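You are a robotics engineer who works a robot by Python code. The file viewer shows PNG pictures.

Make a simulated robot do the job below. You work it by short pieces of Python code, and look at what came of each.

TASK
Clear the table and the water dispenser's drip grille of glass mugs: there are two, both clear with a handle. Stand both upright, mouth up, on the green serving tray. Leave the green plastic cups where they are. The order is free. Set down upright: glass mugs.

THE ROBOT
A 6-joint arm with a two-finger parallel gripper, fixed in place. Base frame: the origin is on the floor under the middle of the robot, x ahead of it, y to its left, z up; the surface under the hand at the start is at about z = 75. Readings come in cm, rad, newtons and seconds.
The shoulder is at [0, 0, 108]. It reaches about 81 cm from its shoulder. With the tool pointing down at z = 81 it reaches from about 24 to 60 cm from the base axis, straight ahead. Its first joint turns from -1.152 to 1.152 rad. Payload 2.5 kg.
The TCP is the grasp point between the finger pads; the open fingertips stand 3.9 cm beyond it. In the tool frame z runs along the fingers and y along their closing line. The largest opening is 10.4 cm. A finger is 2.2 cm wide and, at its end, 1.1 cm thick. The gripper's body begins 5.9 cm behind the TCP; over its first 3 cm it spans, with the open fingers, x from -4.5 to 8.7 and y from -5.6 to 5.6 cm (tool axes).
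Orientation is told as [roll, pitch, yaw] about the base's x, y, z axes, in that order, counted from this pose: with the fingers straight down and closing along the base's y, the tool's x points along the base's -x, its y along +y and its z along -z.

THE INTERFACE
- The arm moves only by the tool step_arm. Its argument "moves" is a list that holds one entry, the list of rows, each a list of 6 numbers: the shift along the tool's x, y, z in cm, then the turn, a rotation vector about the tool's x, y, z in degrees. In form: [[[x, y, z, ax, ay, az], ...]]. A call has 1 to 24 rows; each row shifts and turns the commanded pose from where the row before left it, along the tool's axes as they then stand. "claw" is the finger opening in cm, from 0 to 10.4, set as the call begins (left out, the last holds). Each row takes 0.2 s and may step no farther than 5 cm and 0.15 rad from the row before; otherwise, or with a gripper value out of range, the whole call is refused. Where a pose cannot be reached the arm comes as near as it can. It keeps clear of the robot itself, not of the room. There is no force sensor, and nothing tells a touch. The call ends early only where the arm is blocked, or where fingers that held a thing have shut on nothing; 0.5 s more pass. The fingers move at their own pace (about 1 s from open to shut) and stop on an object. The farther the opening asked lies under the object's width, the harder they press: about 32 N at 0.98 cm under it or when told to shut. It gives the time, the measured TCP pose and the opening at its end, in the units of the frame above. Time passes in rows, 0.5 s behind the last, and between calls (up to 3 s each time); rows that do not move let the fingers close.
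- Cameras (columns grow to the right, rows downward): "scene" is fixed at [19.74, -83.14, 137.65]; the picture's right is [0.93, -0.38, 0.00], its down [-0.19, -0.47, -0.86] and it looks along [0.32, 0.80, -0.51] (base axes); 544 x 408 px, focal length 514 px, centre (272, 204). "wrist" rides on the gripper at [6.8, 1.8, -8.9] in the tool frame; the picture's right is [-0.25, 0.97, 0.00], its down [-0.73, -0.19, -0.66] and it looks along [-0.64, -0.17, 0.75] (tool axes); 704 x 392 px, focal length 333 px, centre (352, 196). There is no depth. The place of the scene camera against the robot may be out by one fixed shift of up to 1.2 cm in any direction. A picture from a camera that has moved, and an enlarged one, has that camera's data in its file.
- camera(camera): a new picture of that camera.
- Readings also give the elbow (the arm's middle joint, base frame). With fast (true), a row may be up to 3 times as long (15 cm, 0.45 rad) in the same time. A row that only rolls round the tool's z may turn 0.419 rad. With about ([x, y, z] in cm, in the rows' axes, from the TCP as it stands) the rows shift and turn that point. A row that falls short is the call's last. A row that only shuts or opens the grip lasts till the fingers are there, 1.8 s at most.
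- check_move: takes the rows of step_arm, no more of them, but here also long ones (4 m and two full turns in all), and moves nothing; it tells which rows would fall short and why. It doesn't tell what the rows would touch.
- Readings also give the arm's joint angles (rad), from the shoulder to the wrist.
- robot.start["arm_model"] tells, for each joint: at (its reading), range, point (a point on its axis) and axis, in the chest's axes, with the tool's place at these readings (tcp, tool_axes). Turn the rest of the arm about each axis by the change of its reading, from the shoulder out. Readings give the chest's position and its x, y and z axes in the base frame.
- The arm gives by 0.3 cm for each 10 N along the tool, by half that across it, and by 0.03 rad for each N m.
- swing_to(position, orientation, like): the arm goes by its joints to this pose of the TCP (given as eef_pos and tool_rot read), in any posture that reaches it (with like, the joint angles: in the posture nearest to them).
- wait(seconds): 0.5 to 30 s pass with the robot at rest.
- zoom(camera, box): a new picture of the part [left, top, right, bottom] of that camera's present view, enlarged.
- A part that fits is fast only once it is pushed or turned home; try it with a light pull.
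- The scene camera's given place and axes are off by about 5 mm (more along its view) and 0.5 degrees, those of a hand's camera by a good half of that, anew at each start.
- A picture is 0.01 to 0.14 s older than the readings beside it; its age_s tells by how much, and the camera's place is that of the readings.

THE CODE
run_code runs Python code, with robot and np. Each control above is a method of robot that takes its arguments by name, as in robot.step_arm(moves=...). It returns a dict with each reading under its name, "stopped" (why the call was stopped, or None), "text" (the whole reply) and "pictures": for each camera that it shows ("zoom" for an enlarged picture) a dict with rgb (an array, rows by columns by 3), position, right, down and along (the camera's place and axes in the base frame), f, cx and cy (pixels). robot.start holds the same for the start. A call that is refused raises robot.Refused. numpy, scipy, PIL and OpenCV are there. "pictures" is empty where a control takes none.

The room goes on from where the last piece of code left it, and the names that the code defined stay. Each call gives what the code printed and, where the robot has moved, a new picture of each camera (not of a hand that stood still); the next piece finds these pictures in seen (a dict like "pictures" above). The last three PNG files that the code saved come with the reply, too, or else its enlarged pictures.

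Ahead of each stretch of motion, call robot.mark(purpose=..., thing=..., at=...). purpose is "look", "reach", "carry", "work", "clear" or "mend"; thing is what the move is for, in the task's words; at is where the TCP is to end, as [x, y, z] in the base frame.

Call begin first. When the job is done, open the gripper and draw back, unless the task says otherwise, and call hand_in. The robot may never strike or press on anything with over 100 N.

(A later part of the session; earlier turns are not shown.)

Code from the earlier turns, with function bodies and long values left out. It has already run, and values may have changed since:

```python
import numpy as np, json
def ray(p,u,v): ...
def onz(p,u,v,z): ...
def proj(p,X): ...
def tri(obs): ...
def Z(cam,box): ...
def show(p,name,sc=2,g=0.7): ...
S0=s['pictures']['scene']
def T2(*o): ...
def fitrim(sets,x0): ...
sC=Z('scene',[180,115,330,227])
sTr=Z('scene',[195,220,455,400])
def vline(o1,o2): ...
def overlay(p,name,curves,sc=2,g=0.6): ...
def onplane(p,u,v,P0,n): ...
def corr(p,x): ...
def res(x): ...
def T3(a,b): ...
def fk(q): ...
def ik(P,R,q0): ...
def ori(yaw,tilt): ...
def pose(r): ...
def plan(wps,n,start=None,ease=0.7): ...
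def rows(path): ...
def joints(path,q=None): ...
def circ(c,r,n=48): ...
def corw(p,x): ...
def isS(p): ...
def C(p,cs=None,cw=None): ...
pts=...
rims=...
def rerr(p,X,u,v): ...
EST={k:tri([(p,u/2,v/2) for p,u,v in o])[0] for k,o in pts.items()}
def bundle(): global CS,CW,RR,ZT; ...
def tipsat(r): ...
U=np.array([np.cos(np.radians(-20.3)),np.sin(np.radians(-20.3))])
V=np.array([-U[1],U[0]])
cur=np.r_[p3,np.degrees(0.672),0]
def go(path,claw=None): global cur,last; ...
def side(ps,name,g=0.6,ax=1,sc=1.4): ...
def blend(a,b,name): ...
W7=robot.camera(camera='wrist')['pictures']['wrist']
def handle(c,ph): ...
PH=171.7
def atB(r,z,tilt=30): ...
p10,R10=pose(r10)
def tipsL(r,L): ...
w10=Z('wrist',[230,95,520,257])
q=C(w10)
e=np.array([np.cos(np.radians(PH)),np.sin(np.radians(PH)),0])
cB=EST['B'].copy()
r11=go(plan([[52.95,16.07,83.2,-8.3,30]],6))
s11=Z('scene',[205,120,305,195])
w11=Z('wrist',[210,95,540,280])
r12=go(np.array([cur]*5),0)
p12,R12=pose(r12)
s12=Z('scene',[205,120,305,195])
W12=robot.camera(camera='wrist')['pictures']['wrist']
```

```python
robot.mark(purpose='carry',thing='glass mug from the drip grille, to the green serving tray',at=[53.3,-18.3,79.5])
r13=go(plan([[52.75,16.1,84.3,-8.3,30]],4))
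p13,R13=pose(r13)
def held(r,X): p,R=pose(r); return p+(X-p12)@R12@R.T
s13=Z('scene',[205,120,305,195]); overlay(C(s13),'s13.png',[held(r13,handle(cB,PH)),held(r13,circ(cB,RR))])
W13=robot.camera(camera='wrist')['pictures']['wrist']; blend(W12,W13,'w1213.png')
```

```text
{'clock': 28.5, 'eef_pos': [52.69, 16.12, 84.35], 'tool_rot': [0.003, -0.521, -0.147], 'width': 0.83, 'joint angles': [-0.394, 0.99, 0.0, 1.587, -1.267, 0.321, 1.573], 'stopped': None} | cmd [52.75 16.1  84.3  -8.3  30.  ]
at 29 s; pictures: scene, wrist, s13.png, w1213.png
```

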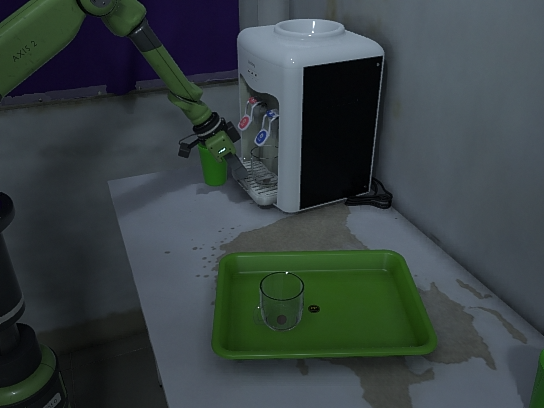

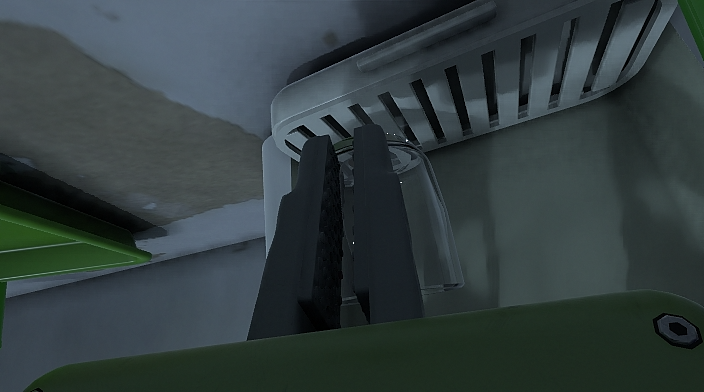

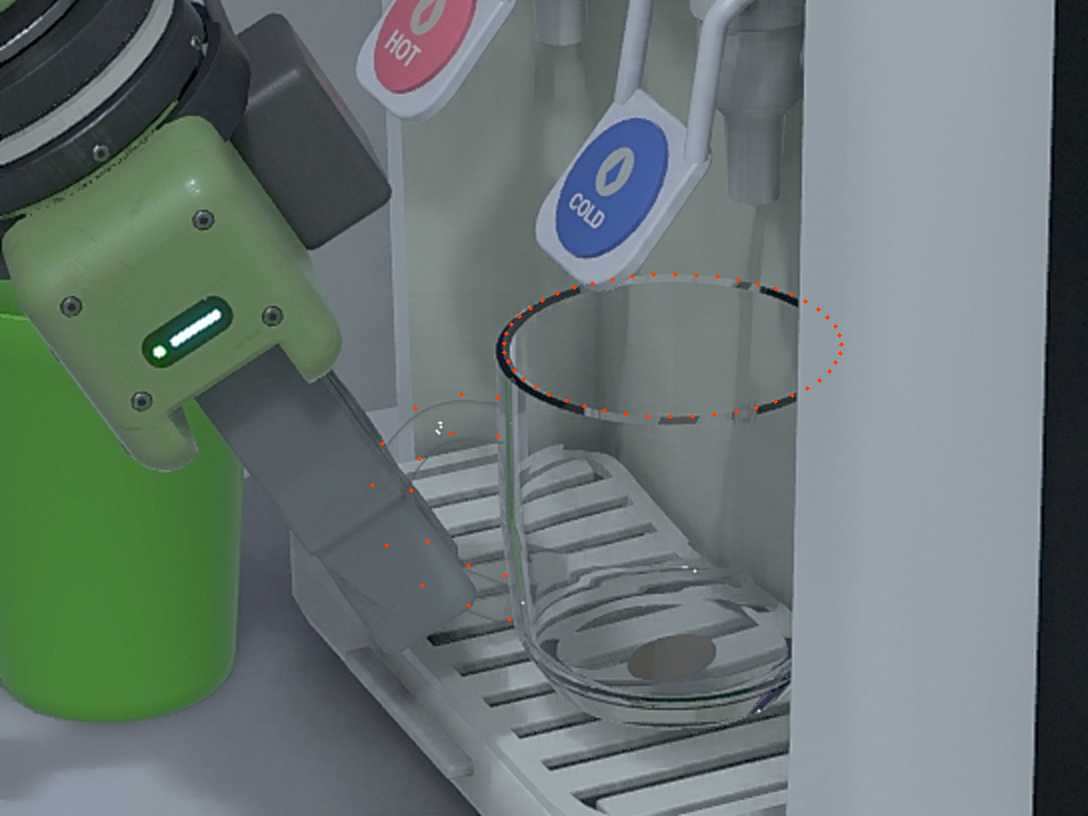

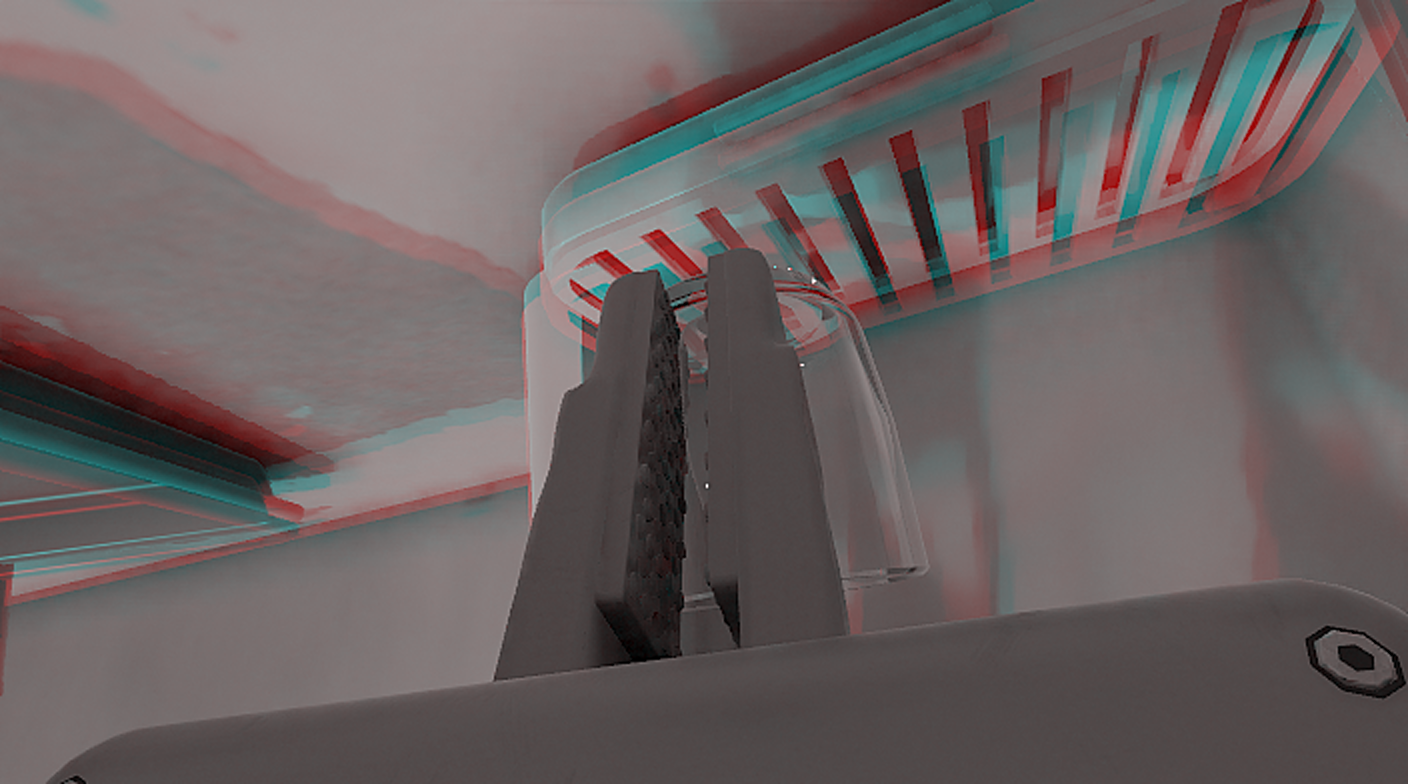

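```python
sT2=Z('scene',[195,220,455,400])
print('outer',[onz(C(sTr),u/2,v/2,78.4)[:2] for u,v in [(100,170),(865,152),(1035,595),(60,615)]])
TC=EST['logo'][:2]
def uv(X): d=np.array(X)[...,:2]-TC; return np.stack([d@U,d@V],-1)
print('far wall: outer',uv(onz(C(sTr),250,80,78.4)),'inner top',uv(onz(C(sTr),250,178/2,78.4)),'foot',uv(onz(C(sTr),250,250/2,75.3)))
print('W7 outer',uv(onz(C(W7),610,290,78.2)),uv(onz(C(W7),703,150,78.2)))
cA=np.array([46.35,-23.5,82.85])
for nm,pt in [('body low',(185,522)),('body front',(352,400)),('body top',(222,172))]:
    print(nm,R12.T@(onplane(C(s12),pt[0]/2,pt[1]/2,p12-5.4*R12[:,1],R12[:,1])-p12))
def box(x,y,z): return np.array([[a,b,c] for a in np.linspace(*x,7) for b in np.linspace(*y,9) for c in np.linspace(*z,9)])
body=np.r_[box((-2.4,2.4),(-5.6,5.6),(-9,-3.6)),box((5.5,9.3),(0,3.5),(-11.5,-7.5))]; fing=np.r_[box((-1.1,1.1),(-3.4,3.4),(-4,0.8)),box((-1.1,1.1),(-2.8,2.8),(0.8,2.8))]
def dcyl(X,c,r): dr=np.hypot(*(X-c)[:,:2].T)-r; dz=X[:,2]-c[2]; return np.hypot(np.maximum(dr,0),np.maximum(dz,0)).min()
for u_,v_,yaw in [(8.5,3,-40),(9,3,-40),(9,2.5,-42),(9,3.5,-38)]:
    m=TC+u_*U+v_*V; t=np.r_[m-6.35*np.array([np.cos(np.radians(yaw)),np.sin(np.radians(yaw))]),79.45]; R=ori(yaw,30)
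    B=t+body@R.T; Fi=t+fing@R.T
    print(u_,v_,yaw,m,t,'toA',round(dcyl(B,cA,3.65),2),'finger v max under rim',uv(Fi[Fi[:,2]<78.6])[:,1].max().round(2),'body zmin',B[:,2].min().round(1))
m=TC+9*U+3*V
overlay(C(sT2),'sT2.png',[circ(cA,RR),circ([*m,75.3],3.6)])
PB=plan([[47.5,15.8,84.4,-10,30],[46.0,10,85,-17,30],[50,-4,85.3,-30,30],[56.2,-16.8,84.3,-39,30],[57.2,-19.1,80.6,-40,30]],22,ease=0.9); joints(PB)
print(robot.check_move(moves=[rows(PB)])['text'])
relB=R12.T@(cB-p12)
for p in PB:
    c=p[:3]+ori(*p[3:])@relB; print(c,uv(c),'wall',min(np.hypot(*(c[:2]-w))-3.65 for w in [(59.3,10.1),(59.5,8),(59.8,6),(61,4.8)]).round(2),'bottom',round(c[2]-7.65,2))
```

```text
outer [array([41.02, -5.1 ]), array([ 74.06, -17.18]), array([ 64.18, -42.05]), array([ 31.98, -29.86])]
far wall: outer [ 1.28 12.83] inner top [ 1.14 11.45] foot [ 1.13 10.16]
W7 outer [ 8.67 12.39] [-2.31 12.87]
body low [ 1.91 -5.4  -6.35]
body front [-2.13 -5.4  -6.58]
body top [ -2.65  -5.4  -12.04]
8.5 3 -40 [ 61.59 -23.07] [ 56.73 -18.99  79.45] toA 0.9 finger v max under rim 8.53 body zmin 81.3
9 3 -40 [ 62.06 -23.24] [ 57.2  -19.16  79.45] toA 1.12 finger v max under rim 8.53 body zmin 81.3
9 2.5 -42 [ 61.89 -23.71] [ 57.17 -19.46  79.45] toA 1.05 finger v max under rim 8.21 body zmin 81.3
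9 3.5 -38 [ 62.23 -22.77] [ 57.23 -18.86  79.45] toA 1.2 finger v max under rim 8.84 body zmin 81.3
[52.75 16.1  84.3  -8.3  30.  ] [-0.39  0.99  0.    1.58 -1.27  0.32  1.58] 0.0
[52.15 16.1  84.3  -8.32 30.  ] [-0.4   0.98  0.    1.61 -1.33  0.32  1.64] 0.0
[50.97 16.08 84.31 -8.46 30.  ] [-0.41  0.96  0.    1.66 -1.45  0.32  1.77] 0.0
[49.43 16.01 84.33 -8.85 30.  ] [-0.42  0.94  0.    1.73 -1.59  0.32  1.94] 0.0
[47.95 15.88 84.37 -9.58 30.  ] [-0.44  0.92  0.    1.79 -1.71  0.33  2.08] 0.0
[ 47.07  15.37  84.47 -10.83  30.  ] [-0.44  0.9   0.    1.84 -1.77  0.35  2.16] 0.0
[ 46.37  13.22  84.73 -13.48  30.  ] [-0.41  0.88  0.    1.89 -1.86  0.36  2.26] 0.0
[ 46.01  10.34  84.98 -16.63  30.  ] [-0.35  0.86  0.    1.94 -1.94  0.37  2.34] 0.0
[ 46.16   7.81  85.08 -19.29  30.  ] [-0.3   0.85  0.    1.96 -1.97  0.37  2.37] 0.0
[ 46.72   5.13  85.16 -21.95  30.  ] [-0.24  0.85  0.    1.95 -1.98  0.36  2.37] 0.0
[ 47.59   2.36  85.23 -24.56  30.  ] [-0.17  0.85  0.    1.93 -1.94  0.35  2.32] 0.0
[ 48.64  -0.45  85.28 -27.05  30.  ] [-0.11  0.87  0.    1.89 -1.87  0.33  2.23] 0.0
[ 49.71  -3.21  85.3  -29.37  30.  ] [-0.05  0.88  0.    1.84 -1.78  0.31  2.12] 0.0
[ 50.78  -5.95  85.28 -31.53  30.  ] [ 0.01  0.9   0.    1.79 -1.66  0.3   1.99] 0.0
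[ 52.07  -8.72  85.2  -33.65  30.  ] [ 0.07  0.93  0.    1.71 -1.49  0.29  1.8 ] 0.0
[ 53.4  -11.32  85.04 -35.55  30.  ] [ 0.12  0.96  0.    1.62 -1.31  0.3   1.59] 0.0
[ 54.6  -13.6   84.83 -37.11  30.  ] [ 0.16  1.    0.    1.54 -1.15  0.32  1.4 ] 0.0
[ 55.55 -15.45  84.57 -38.27  30.  ] [ 0.19  1.03  0.    1.46 -1.03  0.34  1.26] 0.0
[ 56.22 -16.84  84.29 -39.02  30.  ] [ 0.21  1.06  0.    1.4  -0.95  0.35  1.16] 0.0
[ 56.65 -17.81  83.35 -39.49  30.  ] [ 0.23  1.1   0.    1.36 -0.92  0.35  1.13] 0.0
[ 56.94 -18.48  82.05 -39.78  30.  ] [ 0.24  1.14  0.    1.32 -0.92  0.35  1.12] 0.0
[ 57.12 -18.9   81.07 -39.94  30.  ] [ 0.24  1.17  0.    1.29 -0.92  0.35  1.12] 0.0
[ 57.2 -19.1  80.6 -40.   30. ] [ 0.25  1.19  0.    1.27 -0.92  0.34  1.12] 0.0
max step 3.055294821805983 0.05504704397377298
every row is in reach
[59.03 15.2  87.75] [-7.18 38.  ] wall 1.46 bottom 80.1
[58.42 15.19 87.75] [-7.74 37.79] wall 1.52 bottom 80.1
[57.24 15.16 87.76] [-8.84 37.34] wall 1.81 bottom 80.11
[55.7  15.05 87.78] [-10.25  36.71] wall 2.48 bottom 80.13
[54.21 14.84 87.82] [-11.58  36.  ] wall 3.31 bottom 80.17
[53.3  14.19 87.92] [-12.2   35.07] wall 3.61 bottom 80.27
[52.54 11.76 88.18] [-12.07  32.52] wall 3.31 bottom 80.53
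[52.09  8.54 88.43] [-11.38  29.35] wall 3.73 bottom 80.78
[52.15  5.73 88.53] [-10.34  26.73] wall 4.0 bottom 80.88
[52.61  2.78 88.61] [-8.89 24.12] wall 4.23 bottom 80.96
[53.37 -0.26 88.68] [-7.12 21.53] wall 5.33 bottom 81.03
[54.3  -3.32 88.73] [-5.19 18.99] wall 6.88 bottom 81.08
[55.24 -6.31 88.75] [-3.27 16.51] wall 8.86 bottom 81.1
[56.19 -9.25 88.73] [-1.35 14.08] wall 11.2 bottom 81.08
[ 57.36 -12.22  88.65] [ 0.77 11.71] wall 13.75 bottom 81.0
[ 58.57 -15.    88.49] [2.87 9.52] wall 16.29 bottom 80.84
[ 59.67 -17.42  88.28] [4.74 7.63] wall 18.61 bottom 80.63
[ 60.54 -19.37  88.02] [6.24 6.11] wall 20.52 bottom 80.37
[ 61.15 -20.82  87.74] [7.31 4.96] wall 21.97 bottom 80.09
[ 61.56 -21.84  86.8 ] [8.04 4.14] wall 22.99 bottom 79.15
[ 61.83 -22.53  85.5 ] [8.53 3.59] wall 23.69 bottom 77.85
[ 61.99 -22.96  84.52] [8.84 3.24] wall 24.13 bottom 76.87
[ 62.07 -23.17  84.05] [8.98 3.07] wall 24.34 bottom 76.4
at 29 s; pictures: scene, wrist, sT2.png
```

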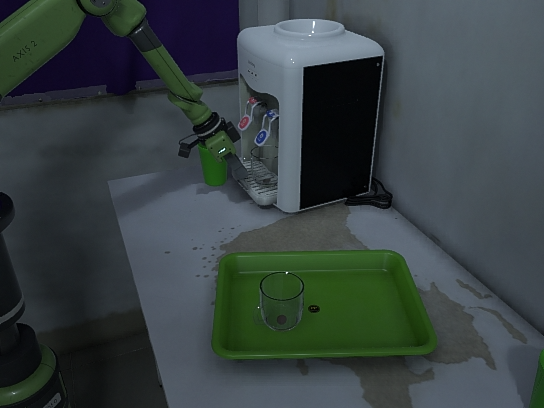

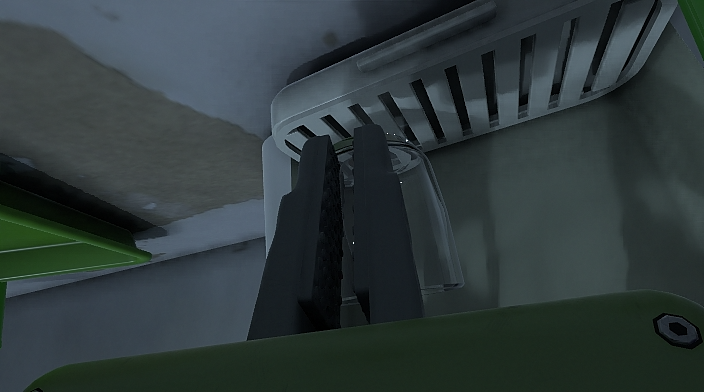

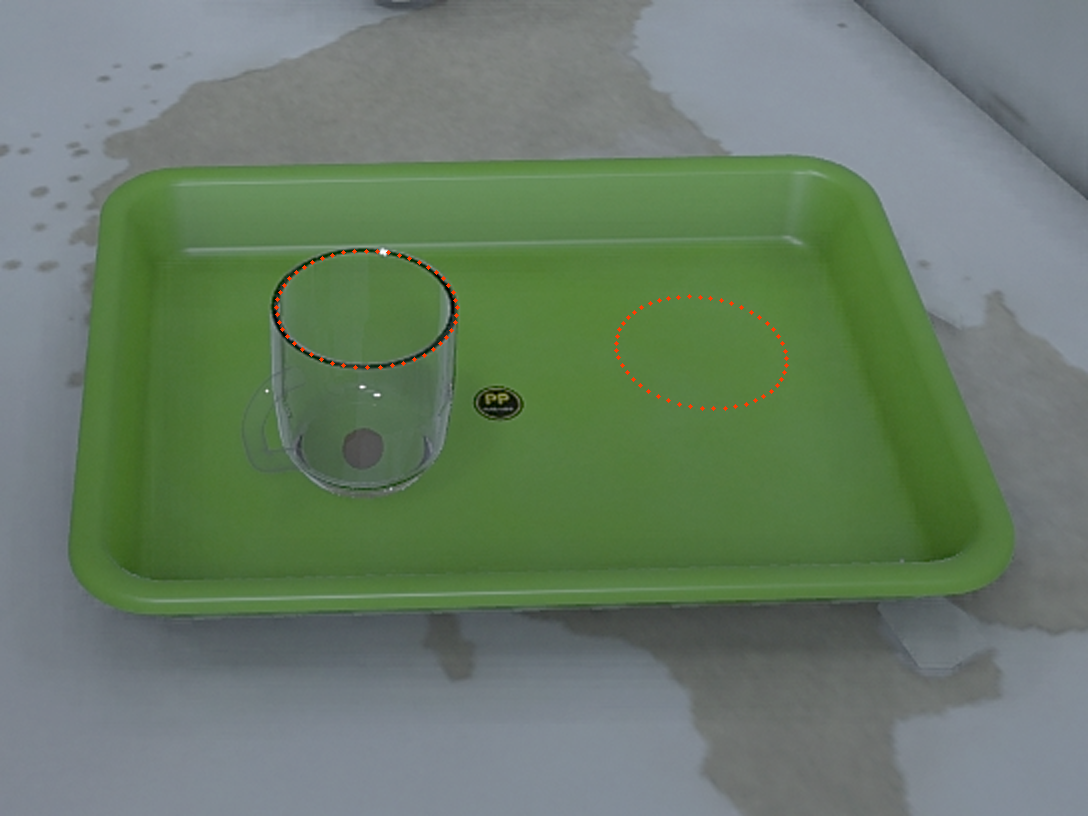

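```python
robot.mark(purpose='carry',thing='glass mug from the drip grille, to the green serving tray',at=[57.2,-18.7,79.4])
PB=plan([[47.5,15.8,84.4,-10,30],[46.0,10,85,-17,30],[50,-4,85.3,-30,30],[56.2,-16.6,84.3,-39,30],[57.2,-18.7,80.7,-40,30]],23,ease=0.9)
r14=go(PB)
W14=robot.camera(camera='wrist')['pictures']['wrist']; blend(W13,W14,'w1314.png')
s14=Z('scene',[270,225,420,337]); overlay(C(s14),'s14.png',[held(r14,handle(cB,PH)),held(r14,circ(cB,RR)),held(r14,circ(cB-[0,0,7.65],2.5))])
print(held(r14,cB-[0,0,7.65]))
```

```text
{'clock': 33.6, 'eef_pos': [57.18, -18.67, 80.6], 'tool_rot': [0.004, -0.522, -0.702], 'width': 0.83, 'joint angles': [0.241, 1.182, 0.0, 1.283, -0.929, 0.342, 1.14], 'stopped': None} | cmd [ 57.2 -18.7  80.7 -40.   30. ]
[ 62.02 -22.73  76.39]
at 34 s; pictures: scene, wrist, w1314.png, s14.png
```

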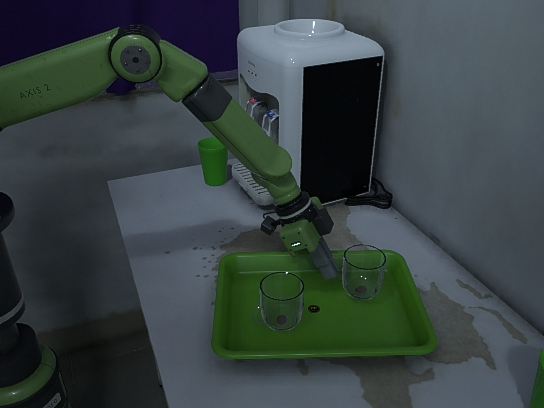

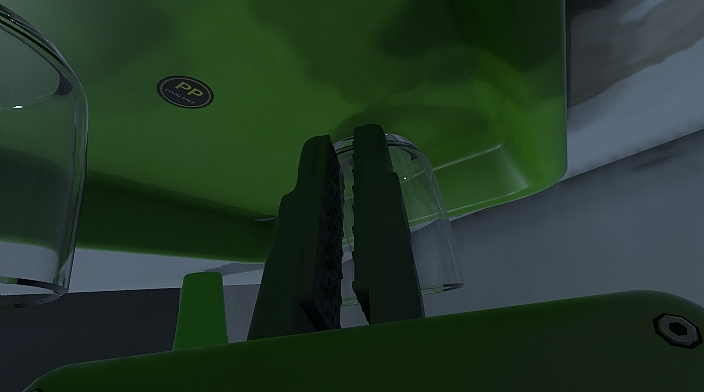

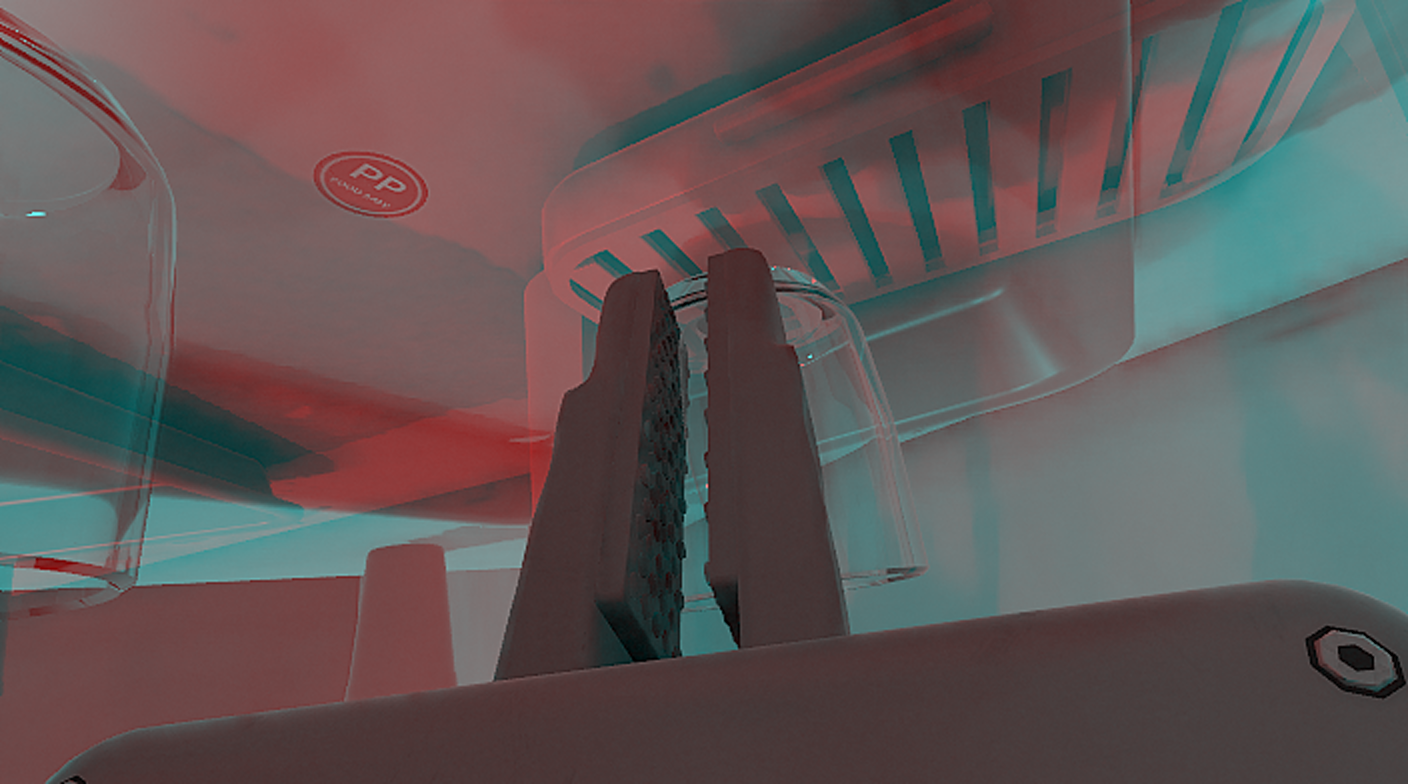

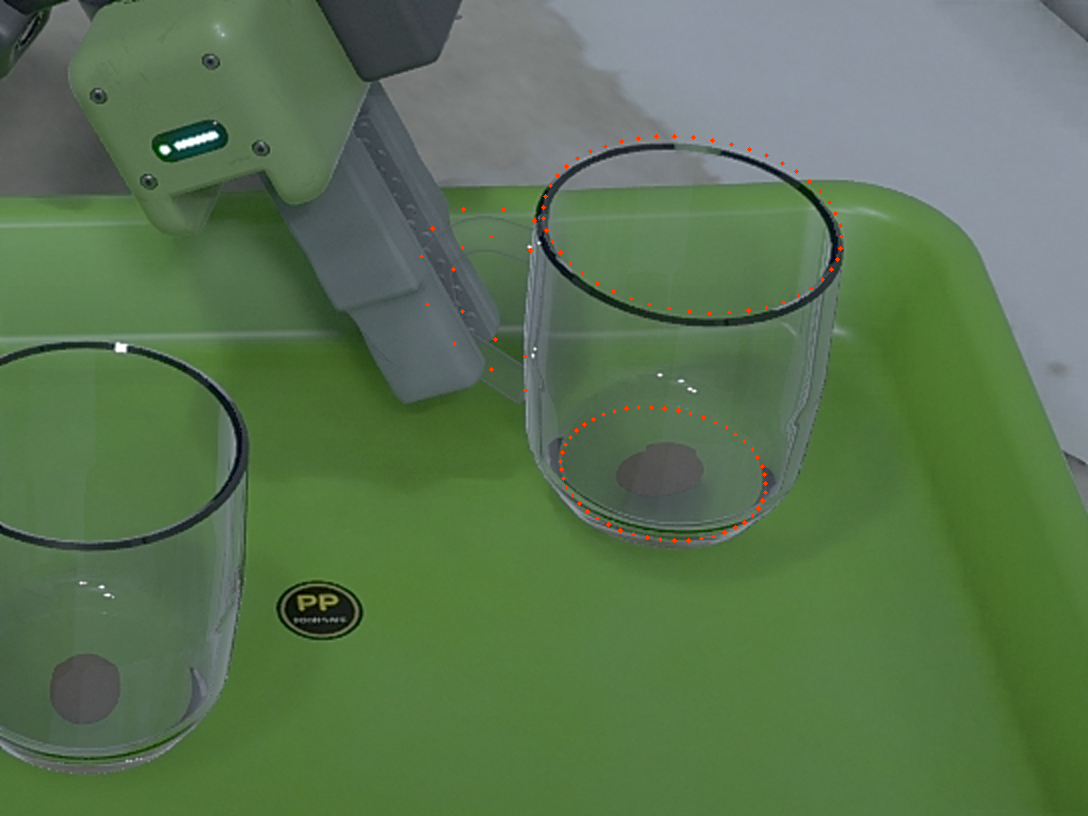

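```python
r15=go(plan([[57.2,-18.7,79.52,-40,30]],4))
print(held(r15,cB-[0,0,7.65]))
s15=Z('scene',[270,225,420,337])
robot.mark(purpose='clear',thing='glass mugs on the green serving tray',at=[50.5,-13.2,95])
r16=go(np.array([cur]*3),3.2)
s16=Z('scene',[270,225,420,337]); blend(s15,s16,'s1516.png')
```

```text
{'clock': 34.9, 'eef_pos': [57.19, -18.66, 79.59], 'tool_rot': [0.004, -0.525, -0.698], 'width': 0.83, 'joint angles': [0.239, 1.208, 0.0, 1.272, -0.979, 0.33, 1.197], 'stopped': None} | cmd [ 57.2  -18.7   79.52 -40.    30.  ]
[ 62.06 -22.71  75.4 ]
{'clock': 35.9, 'eef_pos': [57.06, -18.64, 79.47], 'tool_rot': [0.001, -0.519, -0.697], 'width': 3.17, 'joint angles': [0.239, 1.21, 0.0, 1.267, -0.948, 0.337, 1.161], 'stopped': None} | cmd [ 57.2  -18.7   79.52 -40.    30.  ]
at 36 s; pictures: scene, wrist, s1516.png
```

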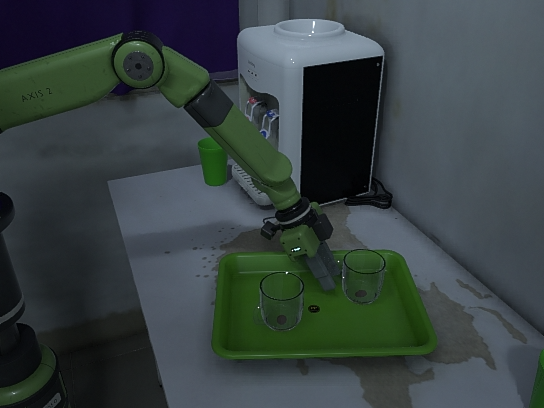

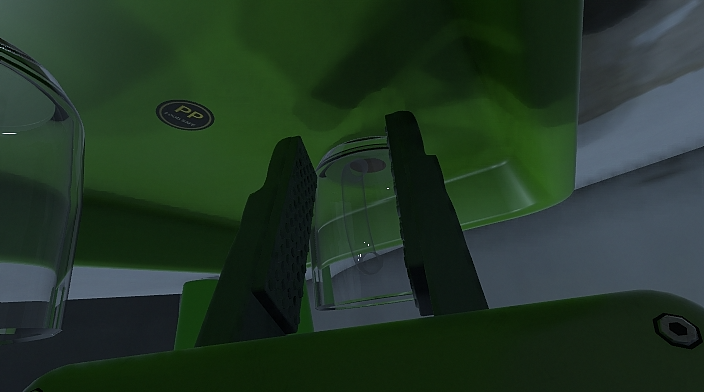

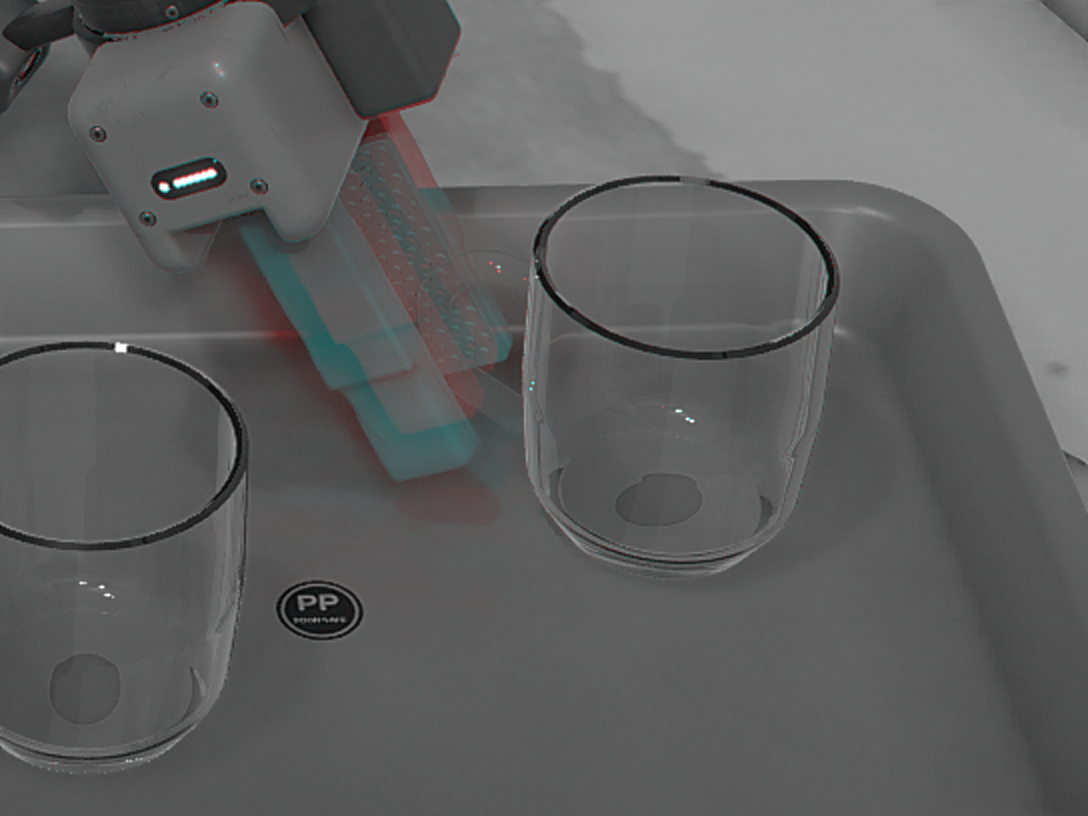

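```python
go(plan([[54.3,-16.3,86.5,-40,30]],4))
r17=go(plan([[50.5,-13.2,95,-40,24]],6),10.4)
sF=Z('scene',[195,220,455,400]); show(sF,'sF.png')
SF=robot.camera(camera='scene')['pictures']['scene']; blend(S0,SF,'sdiff.png')
sC2=Z('scene',[180,115,330,227]); blend(sC,sC2,'sCd.png')
```

```text
{'clock': 37.2, 'eef_pos': [54.16, -16.31, 86.53], 'tool_rot': [-0.001, -0.519, -0.697], 'width': 3.17, 'joint angles': [0.206, 0.972, 0.0, 1.52, -1.005, 0.344, 1.244], 'stopped': None} | cmd [ 54.3 -16.3  86.5 -40.   30. ]
{'clock': 38.9, 'eef_pos': [50.57, -13.09, 95.08], 'tool_rot': [0.004, -0.413, -0.698], 'width': 10.42, 'joint angles': [0.175, 0.714, 0.0, 1.637, -0.592, 0.543, 0.757], 'stopped': None} | cmd [ 50.5 -13.2  95.  -40.   24. ]
at 39 s; pictures: scene, wrist, sF.png, sdiff.png, sCd.png
```

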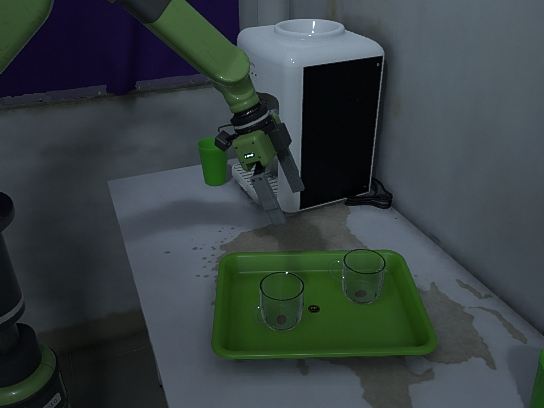

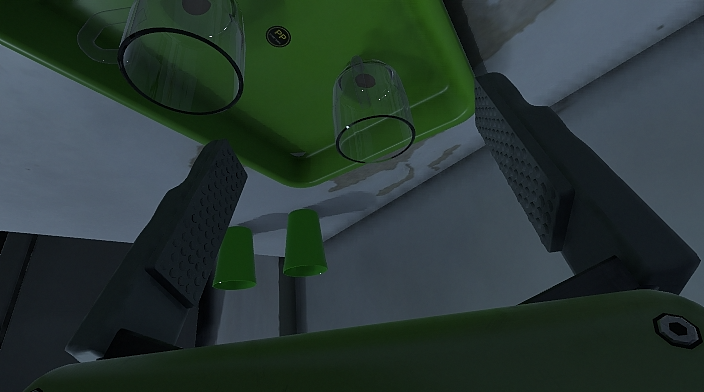

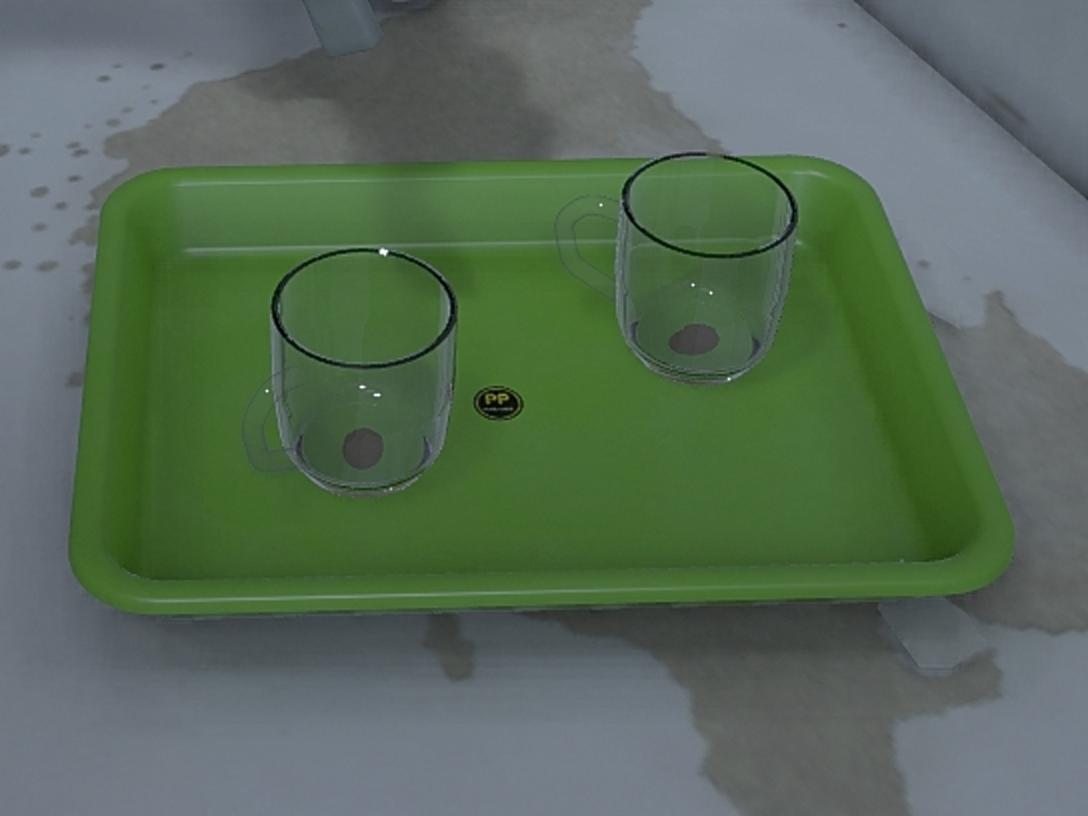

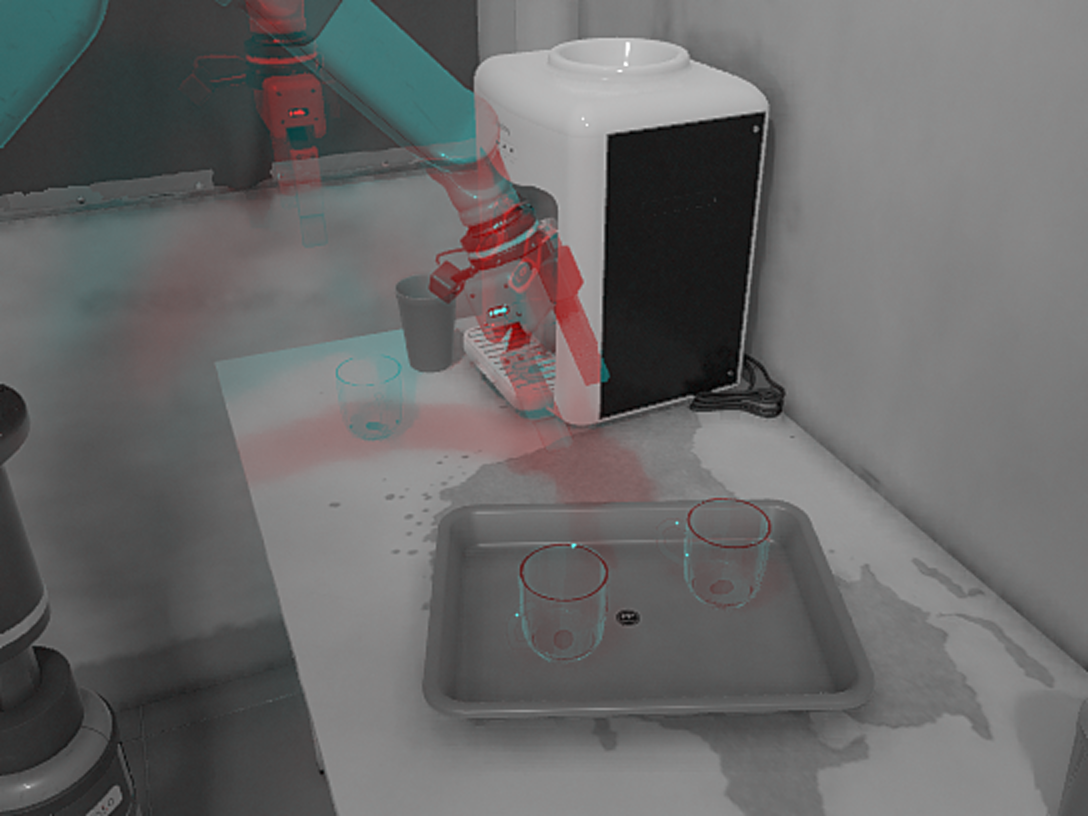

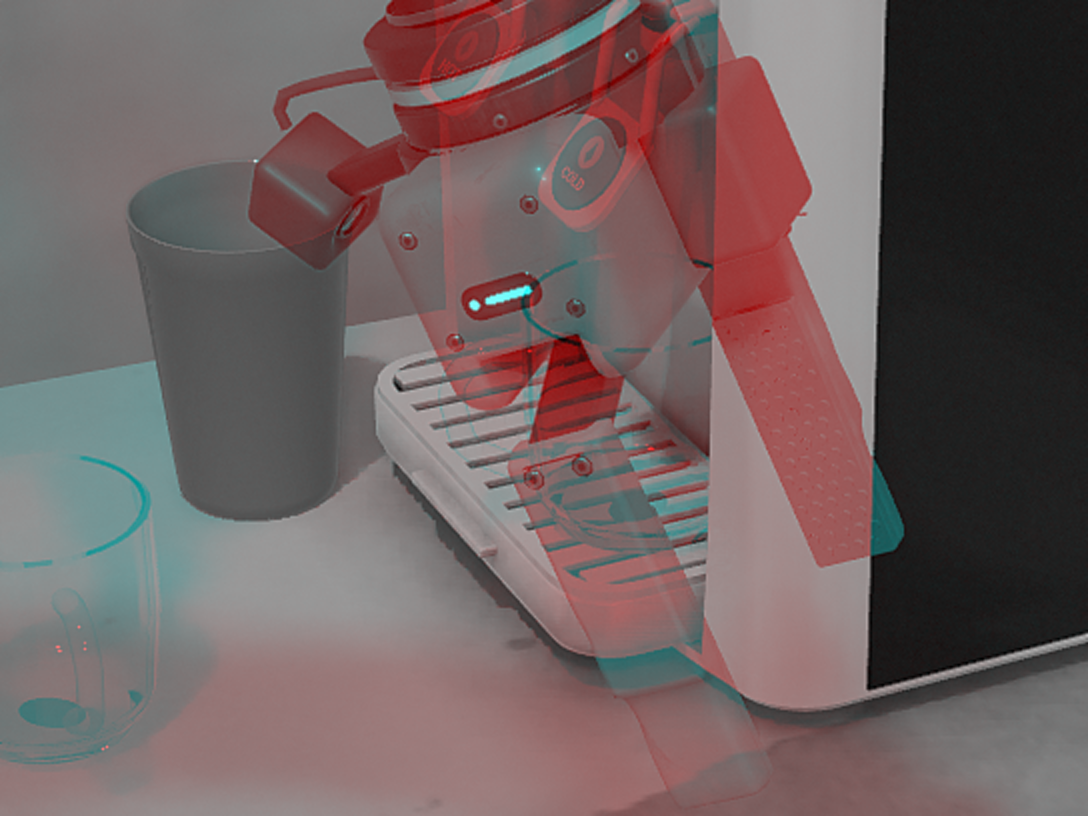

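Request:
hand_in()

```text
Handed in.
```

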